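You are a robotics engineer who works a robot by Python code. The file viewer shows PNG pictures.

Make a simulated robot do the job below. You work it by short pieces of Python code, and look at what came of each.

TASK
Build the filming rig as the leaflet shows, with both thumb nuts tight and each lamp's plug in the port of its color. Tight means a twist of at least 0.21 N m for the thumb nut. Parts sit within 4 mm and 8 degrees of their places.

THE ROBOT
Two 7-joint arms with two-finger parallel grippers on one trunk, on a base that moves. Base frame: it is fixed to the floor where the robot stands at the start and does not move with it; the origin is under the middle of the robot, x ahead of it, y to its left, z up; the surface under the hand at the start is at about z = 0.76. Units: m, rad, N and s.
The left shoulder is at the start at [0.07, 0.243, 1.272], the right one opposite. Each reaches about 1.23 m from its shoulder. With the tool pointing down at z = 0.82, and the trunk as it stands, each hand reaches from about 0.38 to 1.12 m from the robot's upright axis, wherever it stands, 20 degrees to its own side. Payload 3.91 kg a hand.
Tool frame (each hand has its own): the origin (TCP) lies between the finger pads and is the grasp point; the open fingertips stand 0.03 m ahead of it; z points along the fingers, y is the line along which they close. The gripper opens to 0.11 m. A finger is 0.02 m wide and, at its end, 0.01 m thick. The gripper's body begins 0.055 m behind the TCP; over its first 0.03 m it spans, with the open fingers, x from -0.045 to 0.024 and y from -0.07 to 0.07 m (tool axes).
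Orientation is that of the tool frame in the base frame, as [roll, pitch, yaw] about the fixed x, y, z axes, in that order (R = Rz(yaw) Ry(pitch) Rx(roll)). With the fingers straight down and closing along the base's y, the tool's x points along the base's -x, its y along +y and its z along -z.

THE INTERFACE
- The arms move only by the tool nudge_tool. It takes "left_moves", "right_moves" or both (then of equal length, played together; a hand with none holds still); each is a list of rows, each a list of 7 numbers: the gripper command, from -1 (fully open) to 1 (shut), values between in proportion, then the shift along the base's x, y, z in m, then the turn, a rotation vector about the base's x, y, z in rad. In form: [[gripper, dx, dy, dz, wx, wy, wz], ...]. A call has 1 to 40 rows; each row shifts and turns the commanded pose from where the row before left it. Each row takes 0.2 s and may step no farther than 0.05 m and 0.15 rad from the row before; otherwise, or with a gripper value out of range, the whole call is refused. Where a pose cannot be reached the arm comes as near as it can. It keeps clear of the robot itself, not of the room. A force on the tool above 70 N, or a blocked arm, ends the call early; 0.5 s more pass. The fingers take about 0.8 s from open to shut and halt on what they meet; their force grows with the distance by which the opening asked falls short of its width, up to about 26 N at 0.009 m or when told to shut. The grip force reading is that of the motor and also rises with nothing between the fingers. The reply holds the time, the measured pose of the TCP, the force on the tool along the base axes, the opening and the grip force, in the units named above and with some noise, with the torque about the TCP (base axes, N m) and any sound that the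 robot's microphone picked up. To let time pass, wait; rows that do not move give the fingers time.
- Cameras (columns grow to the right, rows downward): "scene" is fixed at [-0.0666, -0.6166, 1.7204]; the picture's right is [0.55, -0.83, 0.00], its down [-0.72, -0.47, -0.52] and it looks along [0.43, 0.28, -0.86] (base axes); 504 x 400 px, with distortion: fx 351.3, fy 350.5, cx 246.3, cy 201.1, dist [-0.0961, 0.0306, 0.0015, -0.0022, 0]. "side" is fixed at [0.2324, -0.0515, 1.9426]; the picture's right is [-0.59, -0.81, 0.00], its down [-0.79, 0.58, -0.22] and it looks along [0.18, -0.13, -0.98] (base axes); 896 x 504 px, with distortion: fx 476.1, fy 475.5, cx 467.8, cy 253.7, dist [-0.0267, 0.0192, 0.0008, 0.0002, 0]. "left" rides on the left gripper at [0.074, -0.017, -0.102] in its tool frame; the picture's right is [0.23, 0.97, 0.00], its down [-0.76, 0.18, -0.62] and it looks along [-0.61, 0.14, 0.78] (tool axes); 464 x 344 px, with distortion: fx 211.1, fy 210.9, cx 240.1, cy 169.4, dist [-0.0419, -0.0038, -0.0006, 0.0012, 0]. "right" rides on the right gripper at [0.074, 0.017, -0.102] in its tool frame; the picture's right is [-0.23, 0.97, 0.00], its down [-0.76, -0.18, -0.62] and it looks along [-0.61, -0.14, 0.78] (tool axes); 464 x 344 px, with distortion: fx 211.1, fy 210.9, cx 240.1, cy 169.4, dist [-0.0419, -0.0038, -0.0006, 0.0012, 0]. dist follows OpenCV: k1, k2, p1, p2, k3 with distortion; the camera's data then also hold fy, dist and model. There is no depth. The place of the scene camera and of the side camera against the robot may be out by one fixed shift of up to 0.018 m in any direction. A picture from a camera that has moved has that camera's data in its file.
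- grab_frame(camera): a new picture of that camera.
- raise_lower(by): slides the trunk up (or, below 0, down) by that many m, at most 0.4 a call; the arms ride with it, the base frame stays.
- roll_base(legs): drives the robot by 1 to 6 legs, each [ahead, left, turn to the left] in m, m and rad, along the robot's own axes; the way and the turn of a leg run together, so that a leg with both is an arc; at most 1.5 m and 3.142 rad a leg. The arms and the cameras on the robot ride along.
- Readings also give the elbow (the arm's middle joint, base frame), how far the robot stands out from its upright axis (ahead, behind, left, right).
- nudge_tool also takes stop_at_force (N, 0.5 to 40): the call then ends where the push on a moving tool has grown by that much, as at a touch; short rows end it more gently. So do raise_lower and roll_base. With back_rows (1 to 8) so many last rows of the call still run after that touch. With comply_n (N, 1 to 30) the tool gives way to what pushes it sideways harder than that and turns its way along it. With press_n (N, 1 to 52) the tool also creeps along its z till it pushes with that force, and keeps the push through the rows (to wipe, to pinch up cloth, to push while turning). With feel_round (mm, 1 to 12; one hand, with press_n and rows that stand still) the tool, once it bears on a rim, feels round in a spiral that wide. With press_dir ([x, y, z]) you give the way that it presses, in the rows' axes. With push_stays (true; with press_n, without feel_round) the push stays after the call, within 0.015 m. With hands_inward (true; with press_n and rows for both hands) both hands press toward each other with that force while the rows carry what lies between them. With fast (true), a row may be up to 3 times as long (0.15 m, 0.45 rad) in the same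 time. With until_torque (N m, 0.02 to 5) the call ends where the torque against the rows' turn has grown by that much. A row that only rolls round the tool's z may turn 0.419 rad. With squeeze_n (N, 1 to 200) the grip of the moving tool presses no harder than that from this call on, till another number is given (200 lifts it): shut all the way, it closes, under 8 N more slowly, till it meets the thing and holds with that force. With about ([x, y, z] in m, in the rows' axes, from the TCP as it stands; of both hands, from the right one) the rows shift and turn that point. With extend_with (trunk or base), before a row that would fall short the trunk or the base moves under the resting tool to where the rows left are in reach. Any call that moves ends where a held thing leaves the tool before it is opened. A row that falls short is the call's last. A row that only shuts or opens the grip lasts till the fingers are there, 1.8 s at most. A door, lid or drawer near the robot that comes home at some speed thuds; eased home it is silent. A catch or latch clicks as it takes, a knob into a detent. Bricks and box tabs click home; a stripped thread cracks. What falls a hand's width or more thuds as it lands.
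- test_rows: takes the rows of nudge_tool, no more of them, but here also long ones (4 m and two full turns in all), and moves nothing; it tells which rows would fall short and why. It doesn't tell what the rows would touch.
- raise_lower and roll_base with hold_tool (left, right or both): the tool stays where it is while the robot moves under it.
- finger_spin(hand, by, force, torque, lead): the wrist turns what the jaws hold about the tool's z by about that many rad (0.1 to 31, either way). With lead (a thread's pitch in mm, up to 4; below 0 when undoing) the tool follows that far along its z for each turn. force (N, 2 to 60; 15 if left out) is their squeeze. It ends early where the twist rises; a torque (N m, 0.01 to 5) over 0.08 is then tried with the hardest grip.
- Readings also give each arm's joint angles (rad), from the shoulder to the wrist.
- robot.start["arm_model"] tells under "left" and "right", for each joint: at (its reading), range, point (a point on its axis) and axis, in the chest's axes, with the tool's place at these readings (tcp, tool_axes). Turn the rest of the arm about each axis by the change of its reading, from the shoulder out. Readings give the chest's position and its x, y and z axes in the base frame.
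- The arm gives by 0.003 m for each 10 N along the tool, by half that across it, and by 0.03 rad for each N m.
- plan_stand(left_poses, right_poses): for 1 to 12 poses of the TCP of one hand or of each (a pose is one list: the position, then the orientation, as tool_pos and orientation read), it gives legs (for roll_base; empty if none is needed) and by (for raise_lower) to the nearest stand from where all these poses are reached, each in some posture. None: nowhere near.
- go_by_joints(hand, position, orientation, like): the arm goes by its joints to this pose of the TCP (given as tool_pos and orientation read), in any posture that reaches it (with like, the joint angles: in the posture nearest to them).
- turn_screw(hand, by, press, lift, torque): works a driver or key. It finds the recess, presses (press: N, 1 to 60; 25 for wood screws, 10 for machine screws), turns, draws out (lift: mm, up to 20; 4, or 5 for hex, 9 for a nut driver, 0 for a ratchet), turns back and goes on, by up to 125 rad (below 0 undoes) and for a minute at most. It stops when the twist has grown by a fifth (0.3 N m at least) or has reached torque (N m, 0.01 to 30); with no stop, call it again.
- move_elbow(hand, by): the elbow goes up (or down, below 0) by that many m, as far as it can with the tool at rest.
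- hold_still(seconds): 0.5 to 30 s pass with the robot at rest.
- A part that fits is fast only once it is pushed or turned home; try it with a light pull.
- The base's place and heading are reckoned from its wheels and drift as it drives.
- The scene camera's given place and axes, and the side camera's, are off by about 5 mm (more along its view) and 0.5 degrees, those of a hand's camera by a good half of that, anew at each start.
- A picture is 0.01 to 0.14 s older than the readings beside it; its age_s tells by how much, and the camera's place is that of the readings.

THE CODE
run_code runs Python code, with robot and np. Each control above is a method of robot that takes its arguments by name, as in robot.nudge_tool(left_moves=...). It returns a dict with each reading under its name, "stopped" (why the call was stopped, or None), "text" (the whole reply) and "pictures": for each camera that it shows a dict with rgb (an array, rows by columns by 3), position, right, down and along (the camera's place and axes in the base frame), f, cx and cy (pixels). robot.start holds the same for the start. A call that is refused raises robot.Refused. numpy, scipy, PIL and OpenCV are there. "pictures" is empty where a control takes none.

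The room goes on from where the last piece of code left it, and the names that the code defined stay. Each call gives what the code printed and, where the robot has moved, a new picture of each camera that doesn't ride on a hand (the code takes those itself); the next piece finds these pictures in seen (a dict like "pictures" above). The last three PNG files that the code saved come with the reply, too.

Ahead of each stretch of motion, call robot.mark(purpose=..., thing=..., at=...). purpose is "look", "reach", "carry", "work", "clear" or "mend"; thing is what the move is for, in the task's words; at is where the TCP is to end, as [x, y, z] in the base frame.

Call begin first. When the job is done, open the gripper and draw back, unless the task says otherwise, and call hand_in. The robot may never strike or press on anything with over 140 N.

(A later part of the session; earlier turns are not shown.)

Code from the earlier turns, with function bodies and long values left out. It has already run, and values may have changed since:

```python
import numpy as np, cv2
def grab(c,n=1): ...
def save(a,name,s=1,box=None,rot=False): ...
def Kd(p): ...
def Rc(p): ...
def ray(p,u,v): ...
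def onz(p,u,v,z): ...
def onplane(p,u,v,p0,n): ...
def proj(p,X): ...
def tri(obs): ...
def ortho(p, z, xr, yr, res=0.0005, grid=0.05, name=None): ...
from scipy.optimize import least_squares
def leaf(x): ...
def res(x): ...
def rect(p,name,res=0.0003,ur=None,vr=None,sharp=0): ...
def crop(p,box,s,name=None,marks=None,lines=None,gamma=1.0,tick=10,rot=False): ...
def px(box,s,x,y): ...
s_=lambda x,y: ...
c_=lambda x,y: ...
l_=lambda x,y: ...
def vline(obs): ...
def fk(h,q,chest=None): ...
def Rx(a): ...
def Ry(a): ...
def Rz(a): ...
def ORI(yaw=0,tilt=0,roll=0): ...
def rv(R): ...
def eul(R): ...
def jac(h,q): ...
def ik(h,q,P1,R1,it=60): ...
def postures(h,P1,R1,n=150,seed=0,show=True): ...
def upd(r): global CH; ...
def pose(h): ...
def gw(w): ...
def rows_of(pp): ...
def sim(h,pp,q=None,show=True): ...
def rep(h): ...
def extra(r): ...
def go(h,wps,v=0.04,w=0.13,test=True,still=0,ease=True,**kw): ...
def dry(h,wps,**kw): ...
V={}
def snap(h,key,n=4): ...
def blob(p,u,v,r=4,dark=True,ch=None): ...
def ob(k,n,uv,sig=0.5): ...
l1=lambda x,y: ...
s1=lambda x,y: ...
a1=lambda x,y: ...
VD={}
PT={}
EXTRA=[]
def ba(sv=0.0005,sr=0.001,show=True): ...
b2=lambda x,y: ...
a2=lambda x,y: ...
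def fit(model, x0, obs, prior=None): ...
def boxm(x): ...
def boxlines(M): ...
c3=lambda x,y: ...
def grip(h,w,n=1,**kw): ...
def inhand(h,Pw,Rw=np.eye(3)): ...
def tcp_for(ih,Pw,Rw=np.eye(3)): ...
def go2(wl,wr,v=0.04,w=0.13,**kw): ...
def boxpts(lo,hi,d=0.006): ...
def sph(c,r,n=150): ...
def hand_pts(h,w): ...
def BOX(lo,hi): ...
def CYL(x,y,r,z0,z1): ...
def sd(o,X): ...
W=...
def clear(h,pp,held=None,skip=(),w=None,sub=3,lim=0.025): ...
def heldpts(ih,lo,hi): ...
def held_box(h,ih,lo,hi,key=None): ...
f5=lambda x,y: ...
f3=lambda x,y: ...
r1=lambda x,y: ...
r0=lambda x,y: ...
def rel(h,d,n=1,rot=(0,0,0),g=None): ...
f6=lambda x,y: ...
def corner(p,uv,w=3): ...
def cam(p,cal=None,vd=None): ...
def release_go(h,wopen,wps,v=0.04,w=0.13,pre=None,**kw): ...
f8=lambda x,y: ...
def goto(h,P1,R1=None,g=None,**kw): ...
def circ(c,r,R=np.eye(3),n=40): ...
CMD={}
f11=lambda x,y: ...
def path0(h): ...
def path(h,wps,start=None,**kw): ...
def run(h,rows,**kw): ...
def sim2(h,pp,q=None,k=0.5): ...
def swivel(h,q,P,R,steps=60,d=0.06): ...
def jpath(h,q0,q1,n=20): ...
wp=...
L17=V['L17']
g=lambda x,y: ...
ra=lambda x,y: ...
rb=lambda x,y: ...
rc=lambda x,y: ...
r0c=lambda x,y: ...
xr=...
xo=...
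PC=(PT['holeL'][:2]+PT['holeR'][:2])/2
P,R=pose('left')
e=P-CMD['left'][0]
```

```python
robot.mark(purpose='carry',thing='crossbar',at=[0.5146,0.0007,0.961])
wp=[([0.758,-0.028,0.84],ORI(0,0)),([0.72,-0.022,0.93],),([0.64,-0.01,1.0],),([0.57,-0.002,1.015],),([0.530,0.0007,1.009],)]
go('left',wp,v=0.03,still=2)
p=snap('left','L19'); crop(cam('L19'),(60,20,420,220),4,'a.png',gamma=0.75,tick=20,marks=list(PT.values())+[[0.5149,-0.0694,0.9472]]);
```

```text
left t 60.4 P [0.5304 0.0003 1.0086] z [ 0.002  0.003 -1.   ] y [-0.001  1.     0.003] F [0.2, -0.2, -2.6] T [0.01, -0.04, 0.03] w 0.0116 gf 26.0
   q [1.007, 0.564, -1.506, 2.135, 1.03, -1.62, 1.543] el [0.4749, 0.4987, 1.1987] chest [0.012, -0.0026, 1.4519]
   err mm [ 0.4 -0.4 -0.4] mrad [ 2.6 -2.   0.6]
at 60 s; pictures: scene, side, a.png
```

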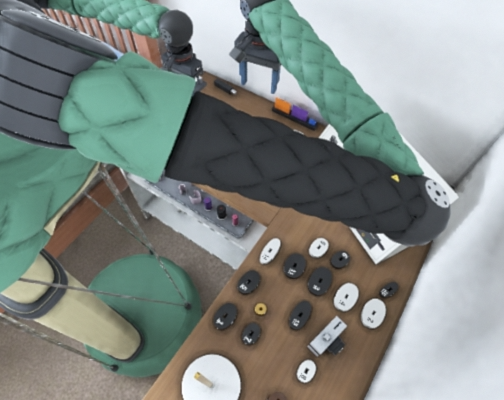

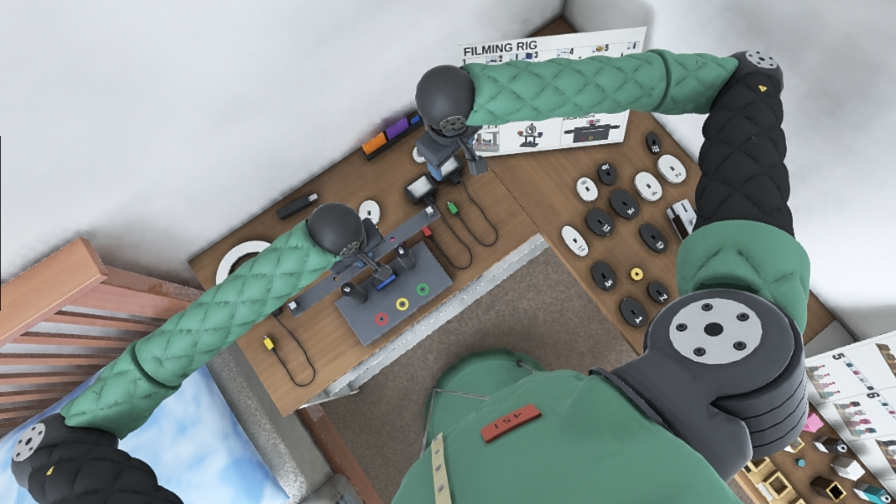

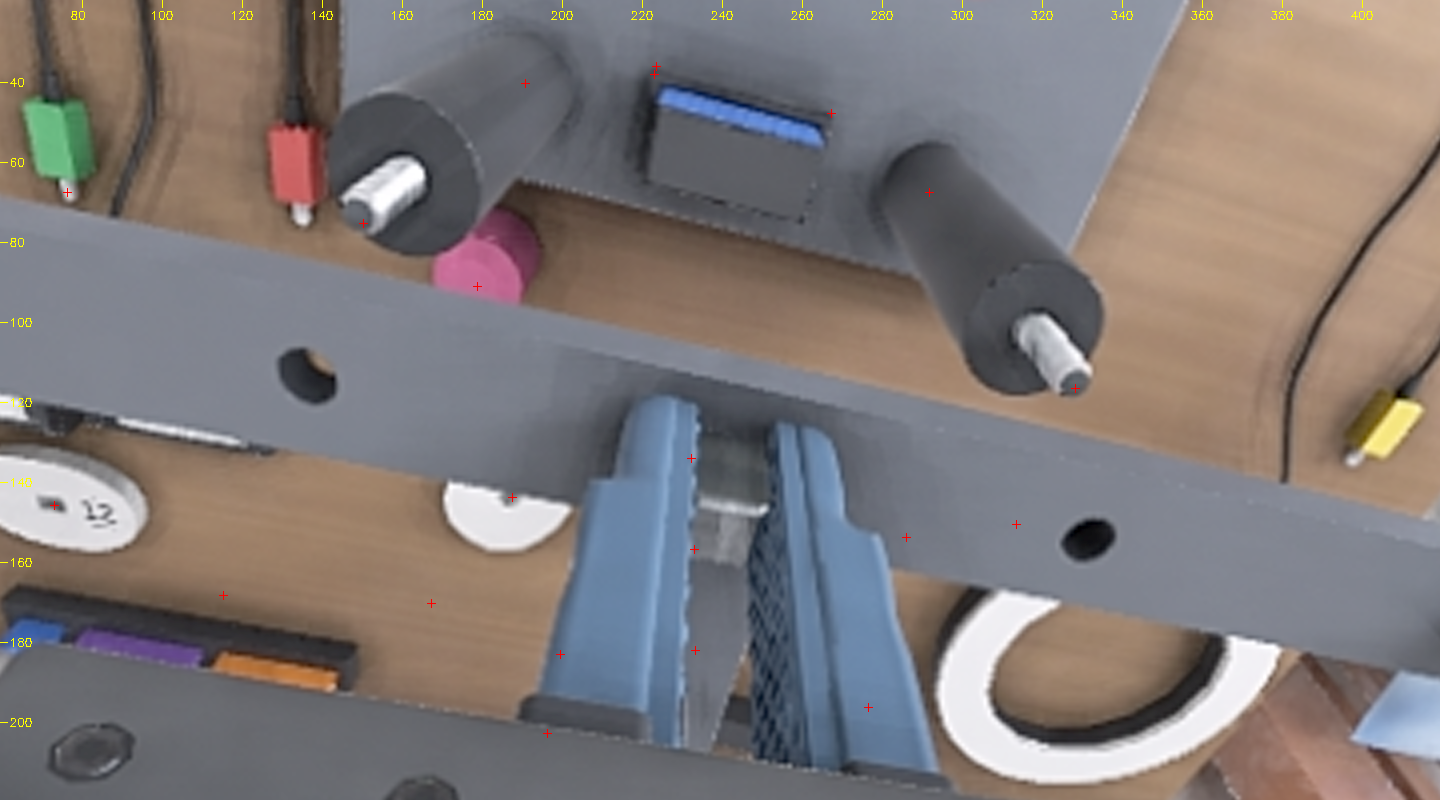

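```python
g=lambda x,y:px((60,20),4,x,y)
ob('L19','rodLt',g(1074,383),0.3); ob('L19','rodRt',g(357,217),0.3); ob('L19','d12',g(52,504),0.4)
EXTRA.append(lambda X,c,v:[(X['rodLt'][2]-X['rodRt'][2])/0.0003,(np.linalg.norm(X['rodLt']-X['rodRt'])-0.14)/0.0003])
ba(sv=0.0006,sr=0.0008,show=False); print(PT['rodLt'],PT['rodRt'],VD['L19'])
c=cam('L19'); P,R=c['tcpc']; zt=P[2]-0.0294
hr,hl=onz(c,*g(308,376),zt),onz(c,*g(1089,540),zt); print(hr,hl,np.linalg.norm(hr-hl))
rr,rl=onz(c,*g(357,217),PT['rodLt'][2]),onz(c,*g(1074,383),PT['rodLt'][2]); print(rr,rl)
d=(rr+rl-hr-hl)/2; dyaw=-((rl[0]-rr[0])-(hl[0]-hr[0]))/0.14; print(d,dyaw,P,pose('left')[0])
```

```text
cost 108.4 dof 220
left [-2.6  1.5  4.   3.  -6.2 -2.1] +- [0.6 0.6 0.8 1.1 1.3 1.6]
right [ 0.1 -2.1  1.7 -0.3 -0.7  0.8] +- [1.2 1.4 1.3 2.5 3.1 2.3]
side [  8.8   2.1 -10.2   2.4   1.2  -3. ] +- [3.  3.2 2.7 2.6 2.6 1.7]
scene [11.3  9.1 -8.6  1.9 -3.   5.7] +- [3.6 4.2 4.  3.2 3.1 2.5]
C0 rms 0.12 []
L0 rms 0.22 []
L1 rms 0.39 [('rodRb', [1.2, -0.6])]
L11 rms 0.2 []
L12 rms 0.17 []
L15 rms 0.28 []
L16 rms 0.27 []
L17 rms 0.09 []
L19 rms 0.1 []
L2 rms 0.25 []
L3 rms 0.45 []
L5 rms 0.23 []
L6 rms 0.22 []
L7 rms 0.23 []
L8 rms 0.59 [('rodLt', [-1.3, -1.5])]
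R0 rms 0.11 []
R1 rms 0.52 [('rodRb', [-0.8, -1.8])]
S0 rms 0.14 []
S1 rms 0.1 []
[0.5146 0.071  0.9475] [ 0.5147 -0.0693  0.9476] [ 0.0007  0.0007 -0.0002  0.0001 -0.0001 -0.0002]
[ 0.5311 -0.0672  0.9788] [0.5315 0.0719 0.9788] 0.13902300994221908
[ 0.5148 -0.0695  0.9475] [0.5145 0.071  0.9475]
[-0.0167 -0.0016 -0.0313] 0.0049095100677140225 [0.5313 0.0014 1.0082] [0.5304 0.0003 1.0086]
at 60 s; pictures: none, as the robot has not moved
```

```python
P0,R0_=pose('left'); d=np.array([-0.0170,-0.0014,-0.011])
run('left',rel('left',d,3,(-0.002,0.002,0.0045))+rel('left',[0,0,0],1))
e=P0+d-pose('left')[0]; print(e)
r=run('left',rel('left',[e[0]*0.5,e[1]*0.5,-0.003],1)+rel('left',[0,0,-0.018],5),stop_at_force=7)
p=snap('left','L20'); crop(cam('L20'),(60,20,420,220),4,'a.png',gamma=0.75,tick=20);
```

```text
left t 61.4 P [0.5136 0.0011 0.9966] z [ 0.005 -0.004 -1.   ] y [-0.011  1.    -0.004] F [0.1, -0.5, -4.4] T [-0.01, 0.0, -0.01] w 0.0116 gf 26.2
   q [0.981, 0.567, -1.52, 2.154, 0.995, -1.611, 1.571] el [0.4662, 0.5018, 1.1854] chest [0.0116, -0.0027, 1.4519]
   err mm [ 0.6  1.8 -1.4] mrad [-1.5 -7.   6.1]
[-0.0002 -0.0022  0.001 ]
  >> stopped in row 4 (left hand): the force on the tool changed by as much as was asked; the commanded pose now lies on the row's line, as far along as the tool got
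left t 62.8 P [ 0.5134 -0.0012  0.9895] z [ 0.006  0.002 -1.   ] y [-0.013  1.     0.002] F [0.3, 2.4, -2.7] T [0.09, -0.02, 0.06] w 0.0116 gf 26.0
   q [0.972, 0.564, -1.524, 2.145, 0.983, -1.609, 1.571] el [0.4651, 0.4991, 1.186] chest [0.0119, -0.0022, 1.4519]
   err mm [0.5 0.6 0. ] mrad [ 3.7 -8.   8.1]
at 63 s; pictures: scene, side, a.png
```

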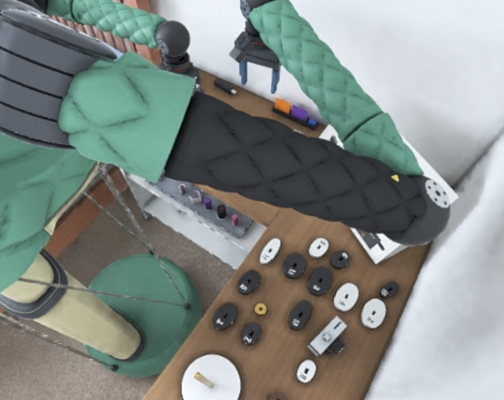

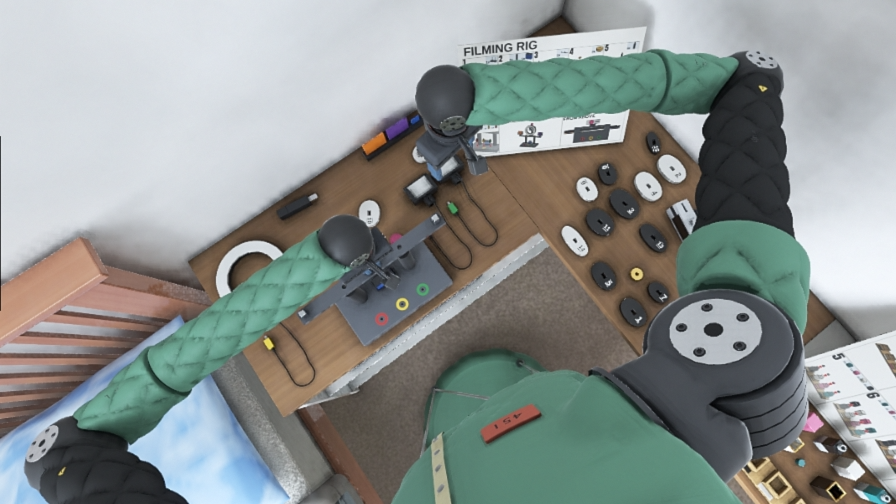

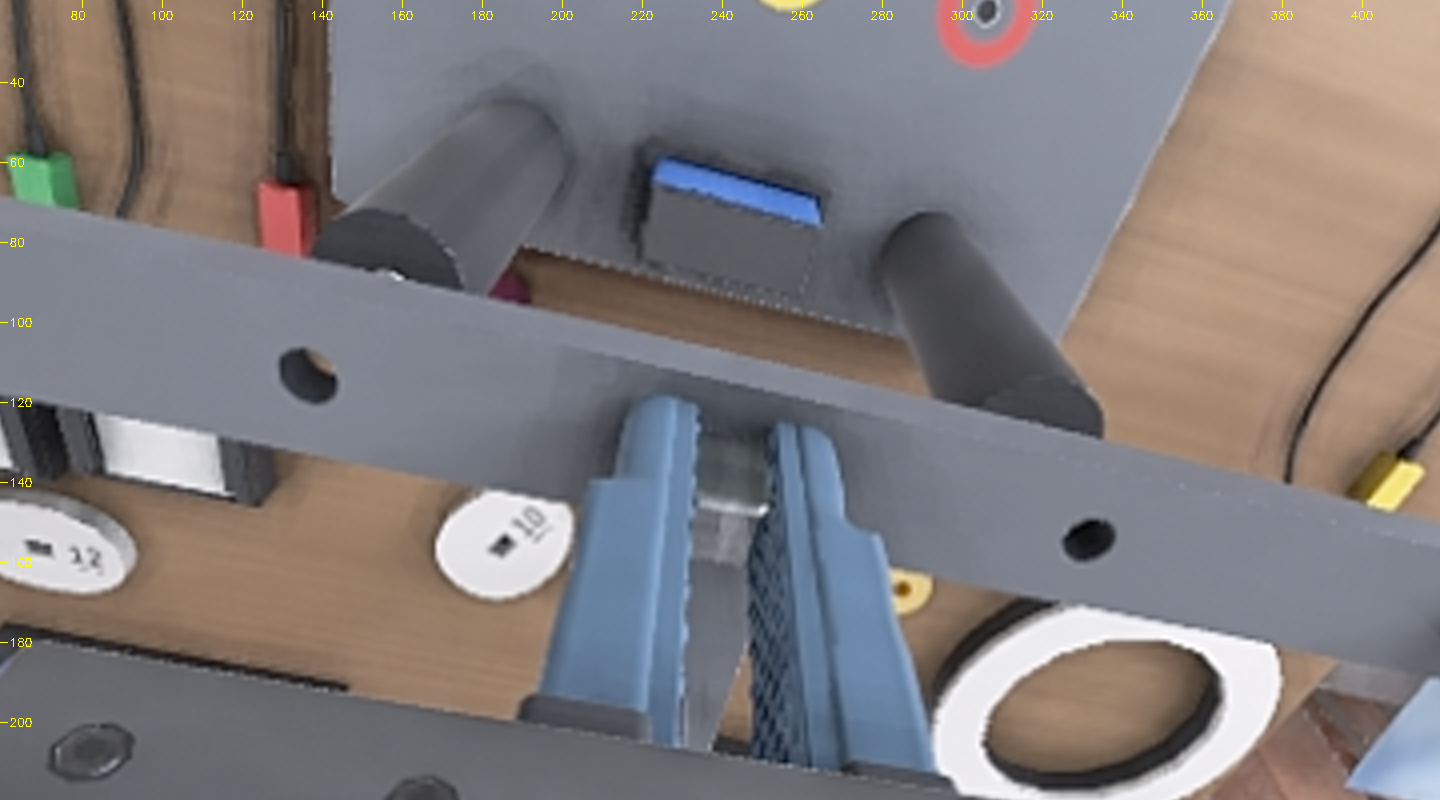

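```python
def pnp(key,obs,sv=0.001,sr=0.002):
    def f(d):
        c=cam(key,vd={key:d}); return np.r_[np.concatenate([(proj(c,PT[n] if isinstance(n,str) else n)-np.array(uv))/sg for n,uv,sg in obs]),d[:3]/sv,d[3:]/sr]
    s=least_squares(f,np.zeros(6),x_scale=1e-3); VD[key]=s.x; print(key,(s.x*1e3).round(1),'res',s.fun[:-6].round(1)); return cam(key)
c=pnp('L20',[('portR',g(987,10),0.3),('d10',g(503,545),0.3),('d12',g(39,548),0.4),('nut1',g(903,589),0.4)])
P,R=c['tcpc']; c19=cam('L19'); P9,R9=c19['tcpc']
for q in((308,376),(1089,540)):
    t=R9.T@(onz(c19,*g(*q),P9[2]-0.0303)-P9); print(t,P+R@(t+[0,0,0.012]))
print(PT['rodRt'],PT['rodLt'],P,R[:,1])
```

```text
L20 [ 0.1 -0.   0.3  0.1 -0.1 -0.7] res [ 0.4 -0.2  0.1  0.6  0.2 -0.2 -1.2  0.1]
[-0.0001 -0.069   0.0301] [ 0.5147 -0.07    0.9474]
[-0.0007  0.071   0.0305] [0.5137 0.07   0.947 ]
[ 0.5147 -0.0693  0.9476] [0.5146 0.071  0.9475] [ 0.5136 -0.001   0.9895] [-0.0113  0.9999  0.0004]
at 63 s; pictures: none, as the robot has not moved
```

```python
r=run('left',rel('left',[0.0004,0.0012,0.0],1,(0,0,-0.006))+rel('left',[0,0,-0.012],4),stop_at_force=10)
```

```text
left t 64.3 P [ 0.5125 -0.0014  0.9784] z [ 0.005  0.002 -1.   ] y [-0.004  1.     0.002] F [0.5, -0.5, -2.6] T [0.02, 0.03, 0.01] w 0.0116 gf 26.0
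   q [0.963, 0.564, -1.531, 2.133, 0.97, -1.597, 1.553] el [0.4621, 0.4988, 1.1805] chest [0.0117, -0.0027, 1.4519]
   err mm [-0.8 -0.8  0.9] mrad [ 3.6 -7.   5.1]
at 64 s; pictures: scene, side
```

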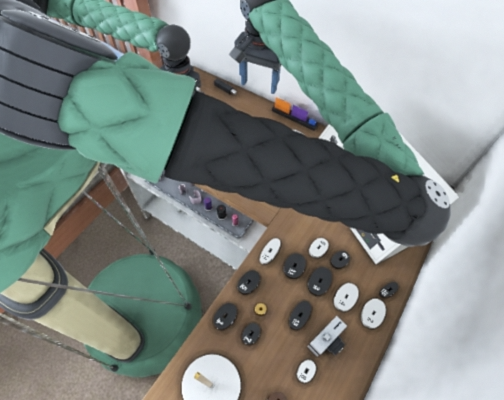

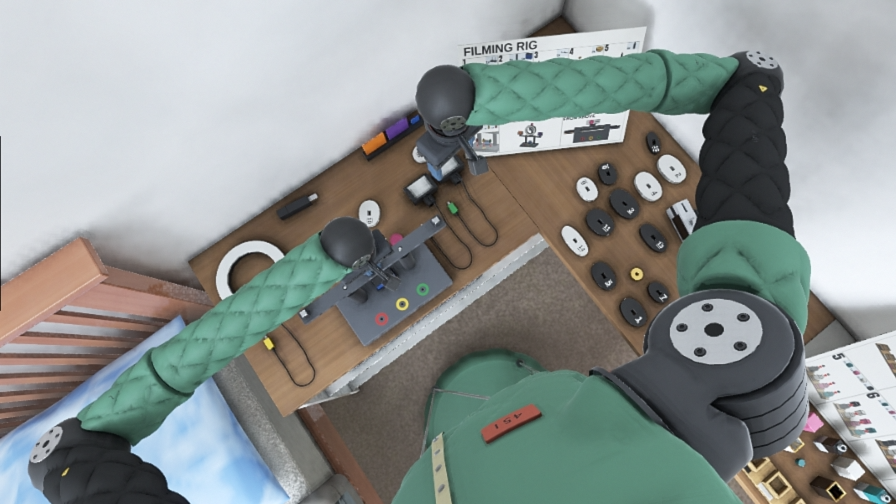

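```python
r=run('left',rel('left',[0,0,-0.022],5),stop_at_force=9)
p=snap('left','L21'); crop(cam('L21'),(60,20,420,220),4,'a.png',gamma=0.75,tick=20,marks=[PT[n] for n in('rodLt','rodRt','portR','portY','portG','d10','nut1')]);
```

```text
>> stopped in row 5 (left hand): the force on the tool changed by as much as was asked; the commanded pose now lies on the row's line, as far along as the tool got
left t 65.9 P [0.5148 0.0002 0.9635] z [ 0.003  0.002 -1.   ] y [-0.003  1.     0.002] F [-0.9, 0.2, -1.4] T [-0.02, 0.08, -0.08] w 0.0116 gf 25.3
   q [0.944, 0.564, -1.539, 2.114, 0.949, -1.58, 1.538] el [0.455, 0.4997, 1.1705] chest [0.0116, -0.0026, 1.4518]
   err mm [1.5 0.8 0. ] mrad [ 3.6 -5.   4.1]
at 66 s; pictures: scene, side, a.png
```

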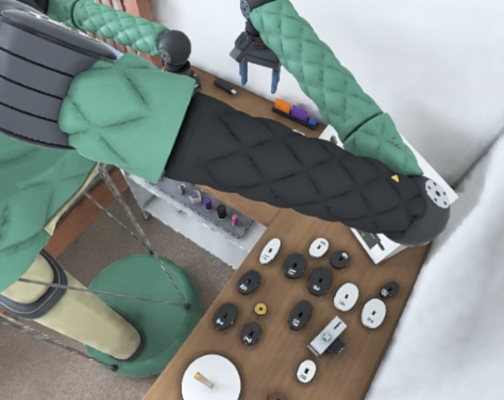

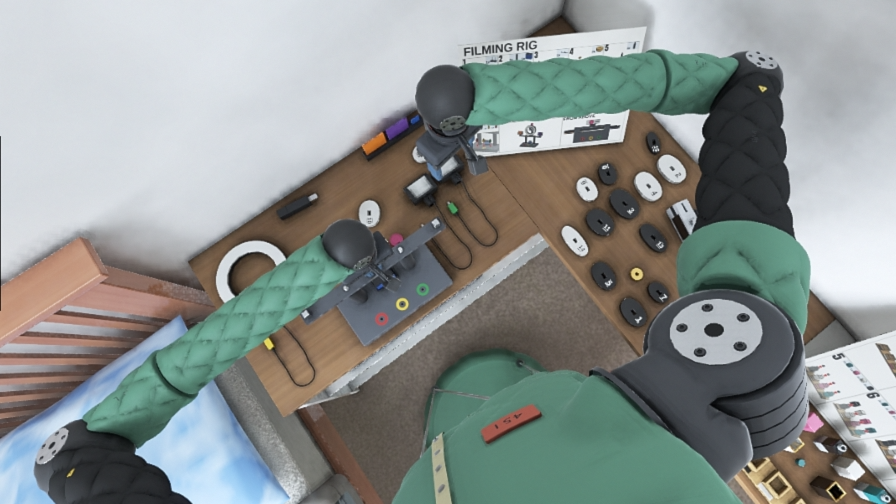

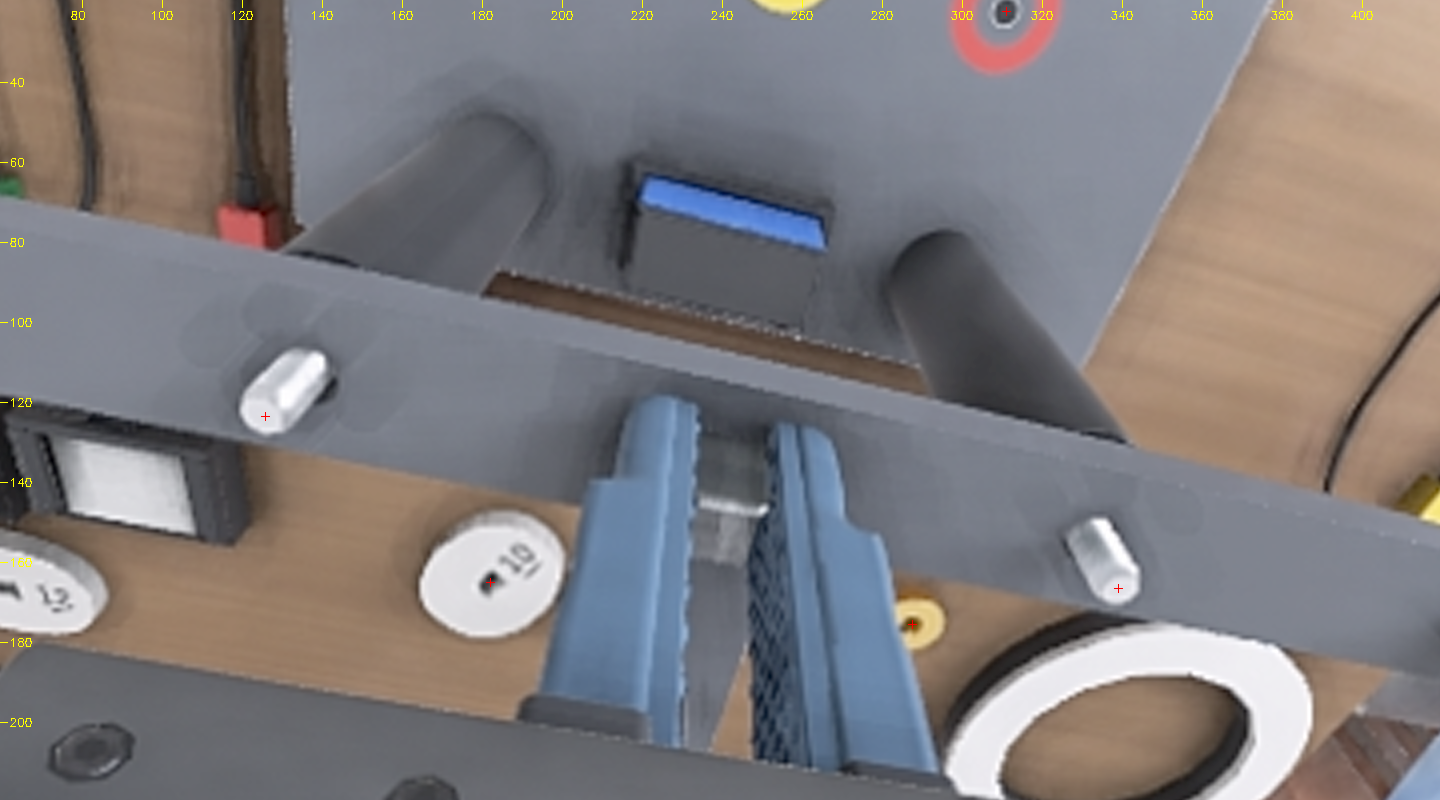

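```python
RX,RY=0.5146,0.0008
W['bar']=BOX([RX-0.015,RY-0.176,0.92],[RX+0.015,RY+0.176,0.932]); W['stub']=BOX([RX,RY-0.015,0.92],[RX+0.077,RY+0.015,0.932])
for n,(x,y) in dict(pC=(0,0),pB=(0.062,0),pL=(0,0.165),pR=(0,-0.165)).items(): W[n]=BOX([RX+x-0.006,RY+y-0.006,0.93],[RX+x+0.006,RY+y+0.006,0.952])
W['rack']=BOX([0.812,-0.325,0.76],[0.838,-0.14,0.776]); W['filters']=BOX([0.82,-0.28,0.76],[0.827,-0.146,0.824])
def arm_clear(h,pp,q=None,lim=0.04):
    E=sim2(h,pp,q); best={}
    for e in E:
        pts=fk(h,e[4:])[2]
        for nm,a,b,ra_,rb_ in(('upper',pts[1],pts[3],0.1,0.085),('fore',pts[3],pts[5],0.075,0.045)):
            s=np.linspace(0,1,15); X=a+(b-a)*s[:,None]; rr=ra_+(rb_-ra_)*s
            for n,o in W.items():
                d=(sd(o,X)-rr).min()
                if d<best.get((nm,n),9): best[(nm,n)]=d
    print('  arm',[(k,round(d*1e3)) for k,d in sorted(best.items(),key=lambda t:t[1]) if d<lim]); return E
def check(h,wp,held=None,w=None,skip=(),lim=0.02,**kw):
    pp=path(h,wp,**kw); rows=rows_of(pp); print(len(rows),'rows',robot.test_rows(**{h+'_moves':rows[:40]})['text']); clear(h,pp,held,skip=skip,w=w,lim=lim); return arm_clear(h,pp)
N1=PT['nut1']
wp=[([0.5145,0.0,1.0],ORI(0,0)),([0.56,0.04,1.005],None,0.05),([0.655,0.115,0.95],),([N1[0],N1[1],0.90],),([N1[0],N1[1],0.84],)]
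check('left',wp+[([N1[0],N1[1],0.793],)],w=0.05)
robot.mark(purpose='reach',thing='thumb nut',at=[N1[0],N1[1],0.793])
release_go('left',0.032,wp)
p=snap('left','L22'); crop(cam('L22'),(160,40,320,170),8,'a.png',gamma=0.75,lines=[circ(N1,0.015)]);
crop(V['L4'],(295,135,345,175),16,'b.png',gamma=0.75);
```

```text
12 rows every row is in reach
  clr ('fingers', 'table') 3.0 at [0.665 0.124 0.793]
  clr ('fingers', 'bar') 6.4 at [ 0.513 -0.001  0.968]
  clr ('fingers', 'ring') 7.6 at [0.665 0.124 0.793]
  clr ('fingers', 'stub') 10.7 at [ 0.513 -0.001  0.968]
  clr ('fingers', 'pB') 16.5 at [0.567 0.046 0.998]
  clr ('fingers', 'pC') 17.6 at [ 0.513 -0.001  0.968]
sim2 elbow min [0.4273 0.4979 1.1582] max [0.4682 0.5616 1.2183] err 0.0 q [ 0.88  0.62 -1.54  1.64  0.96 -1.25  1.11]
  arm []
left t 69.0 P [0.6665 0.1247 0.8372] z [ 0.001  0.006 -1.   ] y [-0.003  1.     0.006] F [0.2, 0.2, 0.6] T [-0.04, -0.02, -0.04] w 0.0497 gf 0.0
   q [0.913, 0.658, -1.52, 1.73, 0.981, -1.314, 1.138] el [0.4282, 0.5436, 1.1779] chest [0.0115, -0.001, 1.4529]
   err mm [ 2.   1.2 -2.8] mrad [ 5.6 -1.   2.6]
at 69 s; pictures: scene, side, a.png, b.png
```

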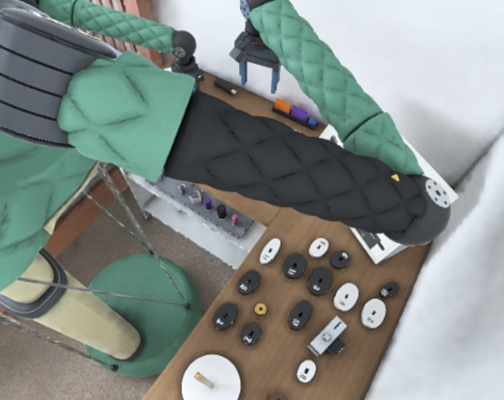

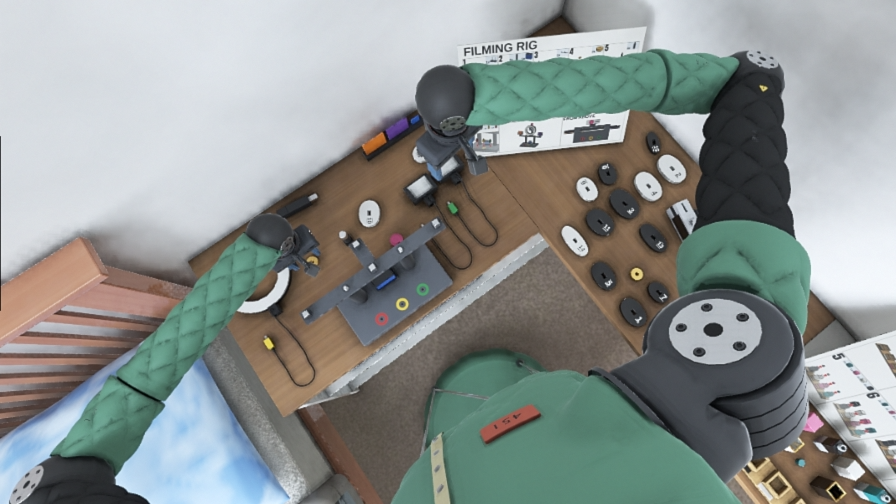

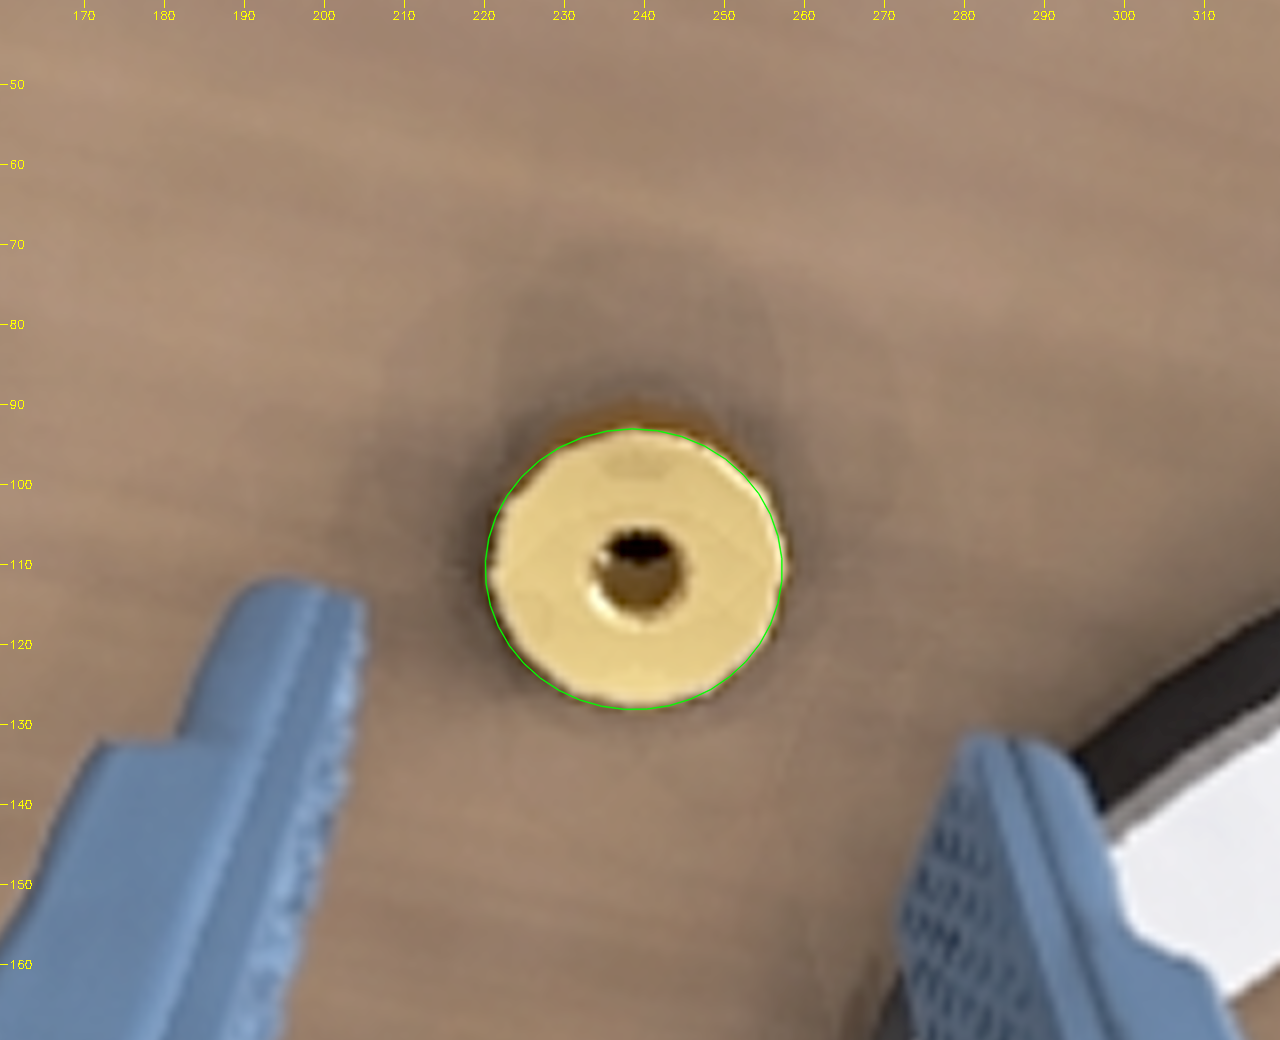

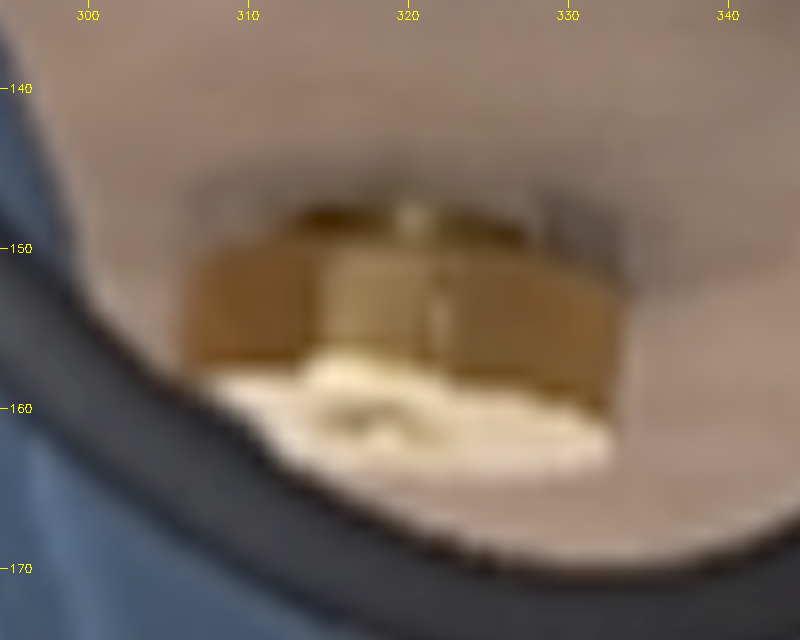

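```python
c=cam('L22'); N=onz(c,*px((160,40),8,640,572),N1[2]); print(N,N1,c['tcpc'][0])
N=(N+N1)/2; e=c['tcpc'][0]-CMD['left'][0]
goto('left',[N[0]-0.6*e[0],N[1]-0.6*e[1],0.7945],ORI(0,0),0.042,v=0.018,test=False,still=1)
```

```text
[0.6639 0.1241 0.7737] [0.6645 0.1235 0.7737] [0.6665 0.1246 0.8372]
left t 70.4 P [0.6627 0.1244 0.7942] z [ 0.005 -0.005 -1.   ] y [-0.002  1.    -0.005] F [0.2, -0.7, 0.6] T [0.0, 0.03, 0.05] w 0.0417 gf 0.0
   q [0.867, 0.639, -1.527, 1.669, 0.944, -1.258, 1.119] el [0.4177, 0.5361, 1.1561] chest [0.0112, -0.0009, 1.4528]
   err mm [-0.4  1.2 -0.3] mrad [-4.6 -5.   1.6]
at 70 s; pictures: scene, side
```

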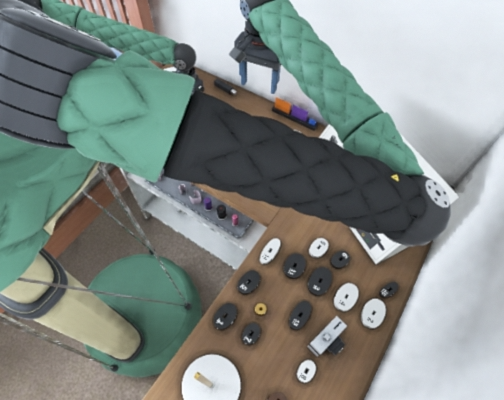

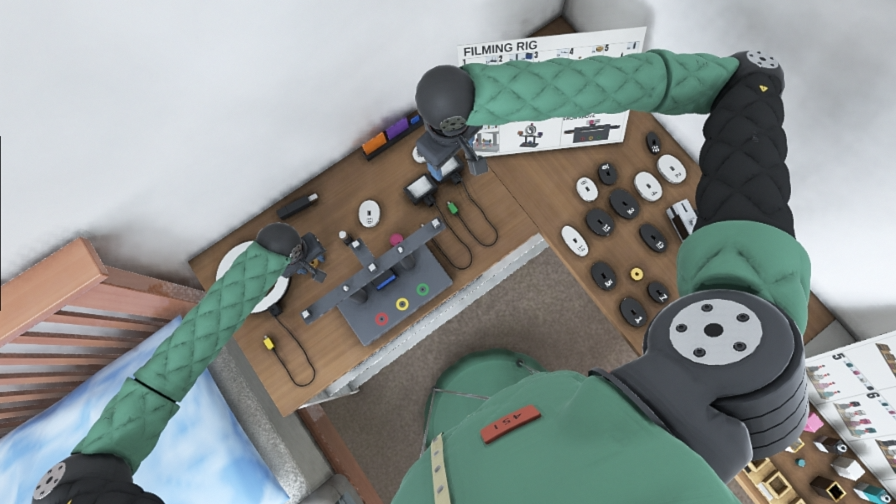

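```python
run('left',rel('left',[0.0013,-0.0003,-0.0015],1,g=0.038)+[[1,0,0,0,0,0,0]])
p=snap('left','L23'); c=cam('L23'); P,R=c['tcpc']
crop(c,(190,90,290,180),10,'a.png',gamma=0.75,lines=[circ([P[0],P[1],N1[2]],0.015),circ([P[0],P[1],N1[2]],0.0045)]);print(P)
```

```text
left t 71.3 P [0.6642 0.1231 0.793 ] z [ 0.002  0.001 -1.   ] y [-0.002  1.     0.001] F [-0.4, 0.2, 0.9] T [0.01, 0.0, -0.03] w 0.0284 gf 26.0
   q [0.869, 0.634, -1.525, 1.662, 0.948, -1.26, 1.115] el [0.4215, 0.5324, 1.1596] chest [0.011, -0.001, 1.4528]
   err mm [-0.2  0.2  0. ] mrad [ 0.6 -2.   1.6]
[0.6637 0.1238 0.7929]
at 71 s; pictures: scene, side, a.png
```

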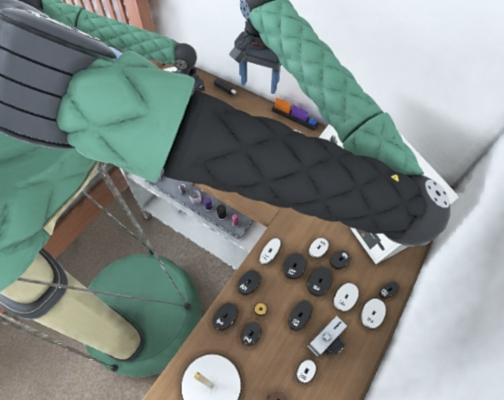

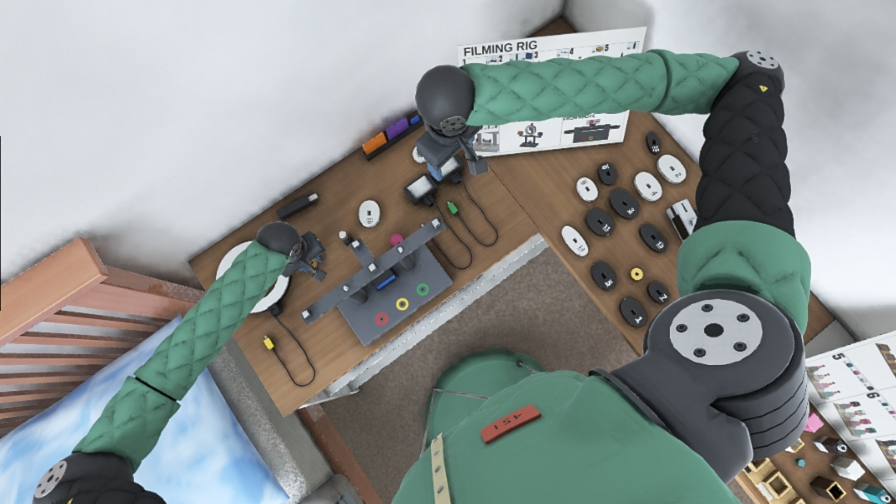

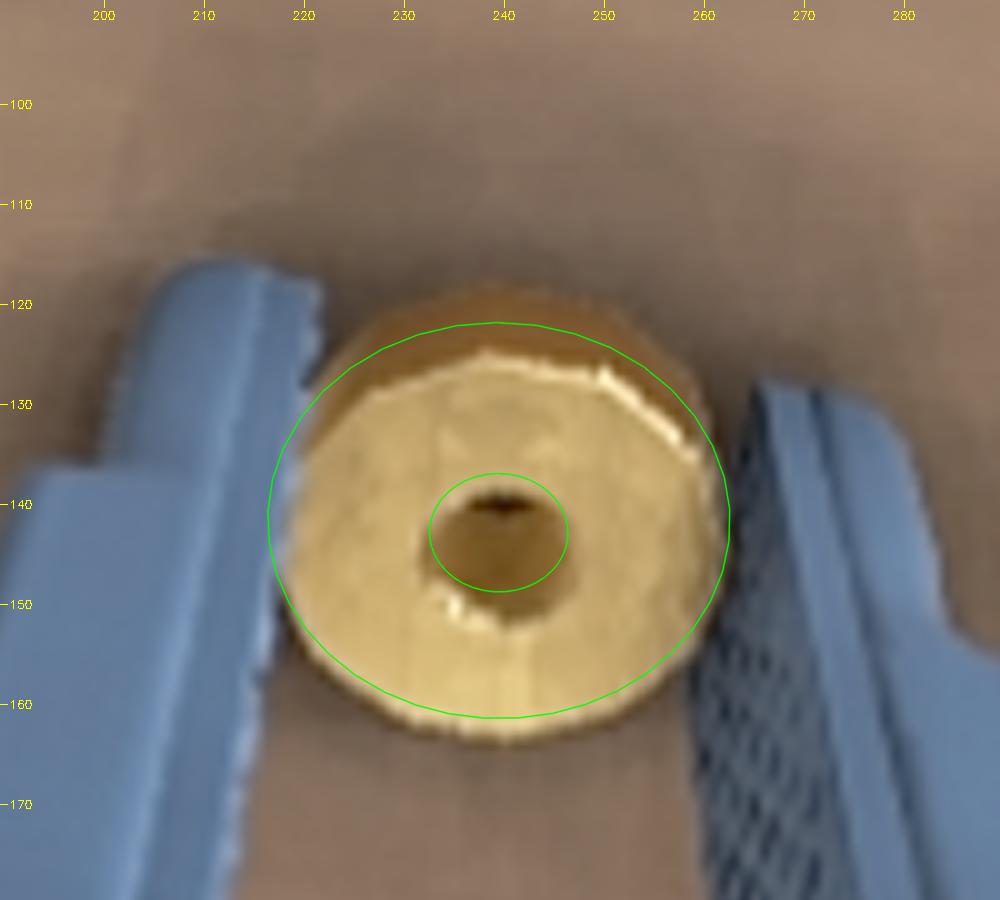

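```python
robot.mark(purpose='carry',thing='thumb nut',at=[0.513,0.071,0.98])
wp=[([0.66,0.121,0.90],ORI(0,0)),([0.63,0.108,0.975],),([0.58,0.09,1.005],),([0.530,0.074,0.997],)]
check('left',wp,w=0.029)
go('left',wp,still=2)
p=snap('left','L24'); c=cam('L24'); P,R=c['tcpc']
crop(c,(190,60,290,180),9,'a.png',gamma=0.75,lines=[circ(PT['rodLt'],0.003),circ([0.5146,0.071,0.932],0.005)]);print(P)
crop(V['L9'],(90,0,190,50),12,'b.png');
```

```text
10 rows every row is in reach
  clr ('fingers', 'table') 7.7 at [0.664 0.123 0.798]
  clr ('fingers', 'ring') 18.2 at [0.664 0.123 0.798]
  clr ('fingers', 'rodL') 19.8 at [0.53  0.074 0.997]
sim2 elbow min [0.4265 0.5319 1.1609] max [0.4396 0.5695 1.2218] err 0.0 q [ 0.97  0.7  -1.48  2.16  1.02 -1.57  1.44]
  arm []
left t 73.8 P [0.53   0.0746 0.9983] z [ 0.002  0.001 -1.   ] y [-0.002  1.     0.001] F [0.1, -0.1, 0.5] T [-0.01, 0.03, 0.0] w 0.0284 gf 26.1
   q [0.979, 0.714, -1.494, 2.185, 1.018, -1.566, 1.457] el [0.4312, 0.5664, 1.2144] chest [0.0121, -0.0019, 1.4511]
   err mm [0.  0.6 1.3] mrad [ 0.6 -2.   1.6]
[0.53   0.0751 0.9979]
at 74 s; pictures: scene, side, a.png, b.png
```

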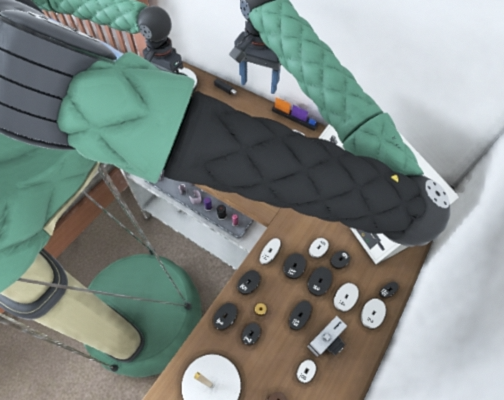

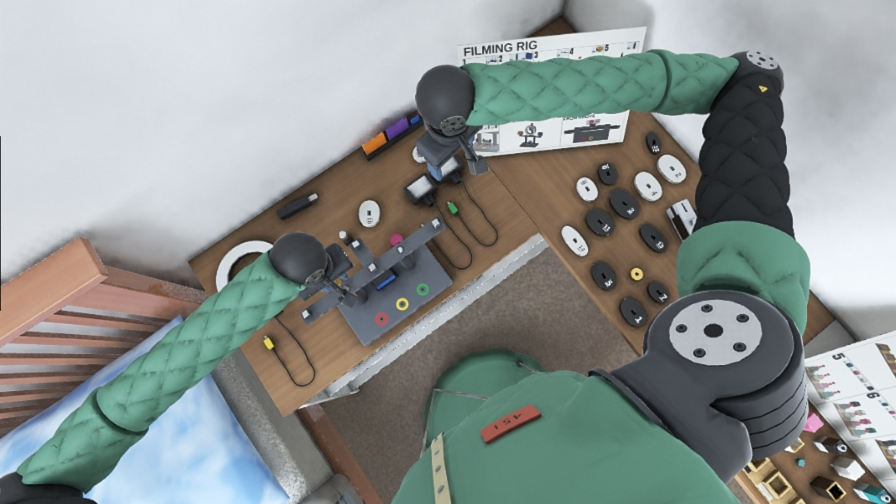

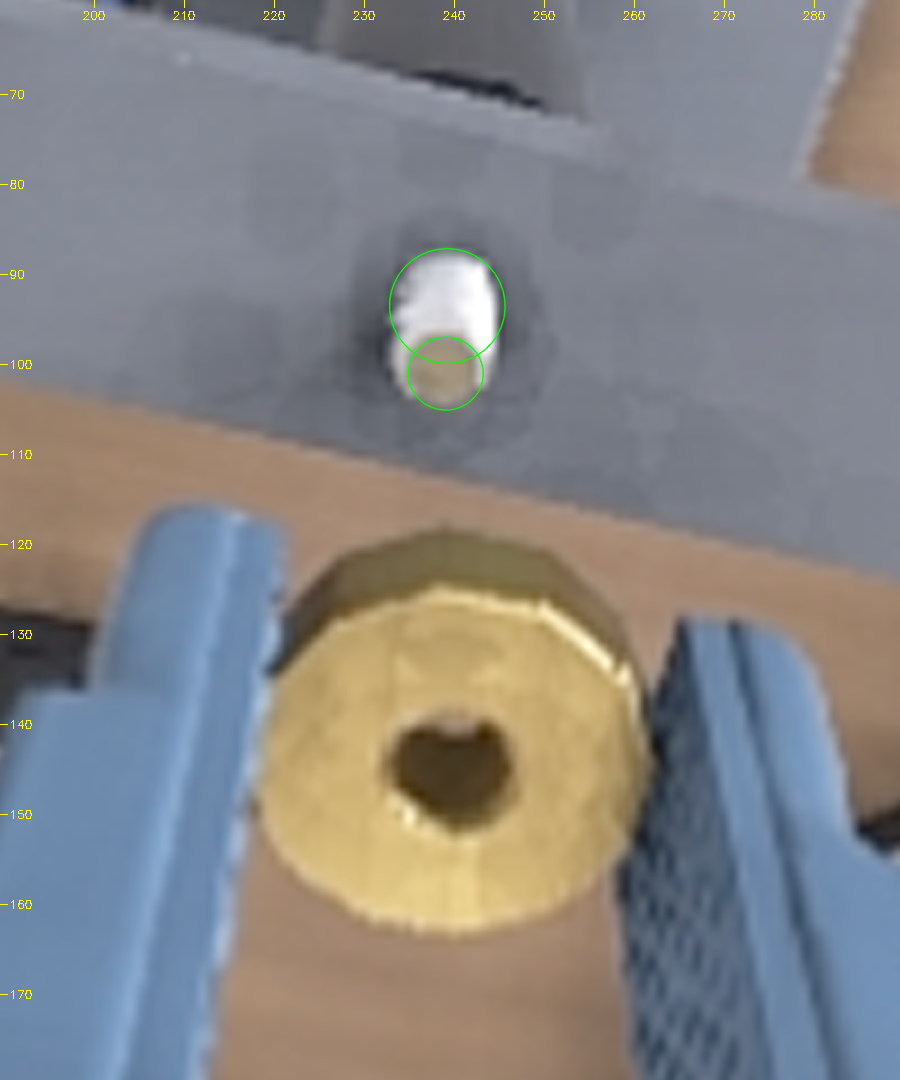

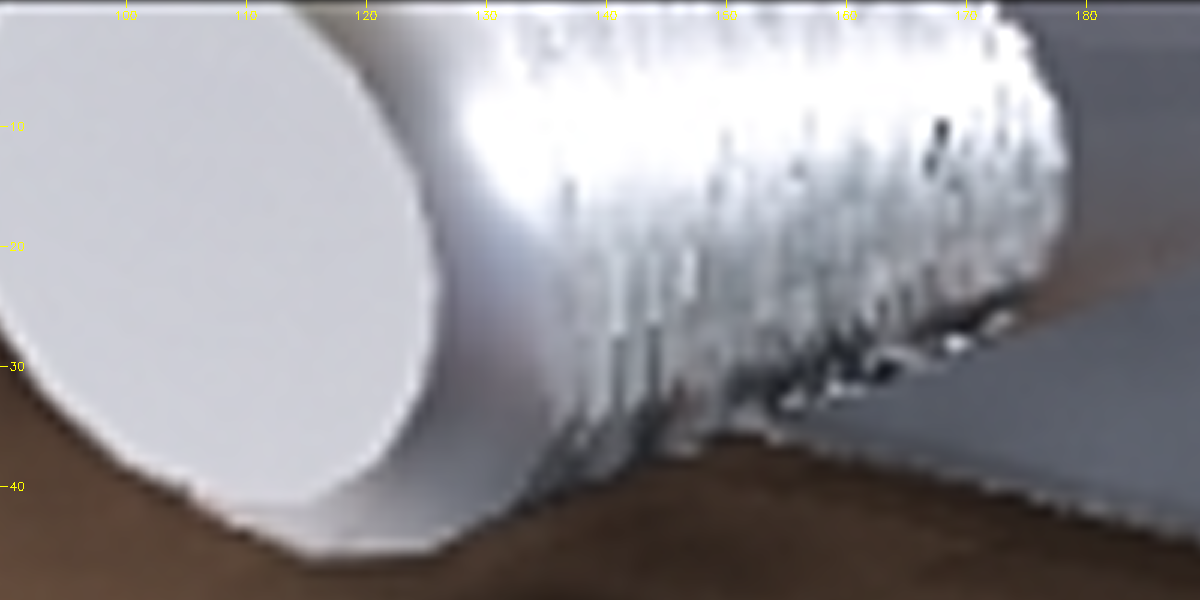

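```python
g=lambda x,y:px((190,60),9,x,y)
nt=onz(c,*g(450,768),P[2]-0.0193); rt=onz(c,*g(444,369),0.9475); print(nt-P,rt)
TN=R.T@(nt-P); print(TN)
d=rt-nt; P0=pose('left')[0]; d[2]=0.9855-P[2]; print(d)
run('left',rel('left',d,2)+rel('left',[0,0,0],1))
e=P0+d-pose('left')[0]; print(e)
r=run('left',rel('left',[e[0]*0.5,e[1]*0.5,-0.001],1)+rel('left',[0,0,-0.014],7),stop_at_force=3)
p=snap('left','L25'); c=cam('L25'); P,R=c['tcpc']
crop(c,(190,60,290,180),8,'a.png',gamma=0.75,lines=[circ(PT['rodLt'],0.003),circ([0.5146,0.071,0.932],0.005)]);print(P,P+R@TN)
```

```text
[ 0.0015  0.0005 -0.0193] [0.5143 0.0708 0.9475]
[-0.0015  0.0005  0.0193]
[-0.0172 -0.0048 -0.0124]
left t 74.5 P [0.5122 0.0705 0.9843] z [ 0.004  0.001 -1.   ] y [-0.002  1.     0.001] F [-0.6, 0.2, -0.3] T [-0.01, -0.02, -0.01] w 0.0284 gf 25.9
   q [0.955, 0.707, -1.511, 2.199, 0.981, -1.564, 1.482] el [0.4266, 0.5668, 1.2019] chest [0.0117, -0.002, 1.4511]
   err mm [-0.6  1.3 -0.3] mrad [ 0.6 -4.   1.6]
[ 0.0006 -0.0007  0.0016]
  >> stopped in row 8 (left hand): the force on the tool changed by as much as was asked; the commanded pose now lies on the row's line, as far along as the tool got
left t 76.8 P [0.5123 0.0706 0.9706] z [-0.     0.001 -1.   ] y [-0.002  1.     0.001] F [-2.5, 0.1, -2.1] T [0.06, 0.08, -0.02] w 0.0284 gf 25.7
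   q [0.939, 0.703, -1.518, 2.182, 0.965, -1.55, 1.471] el [0.4204, 0.5636, 1.1929] chest [0.0118, -0.0019, 1.451]
   err mm [-0.7  1.7  0. ] mrad [0.6 0.  1.6]
[0.5127 0.0705 0.9702] [0.5141 0.0711 0.9509]
at 77 s; pictures: scene, side, a.png
```

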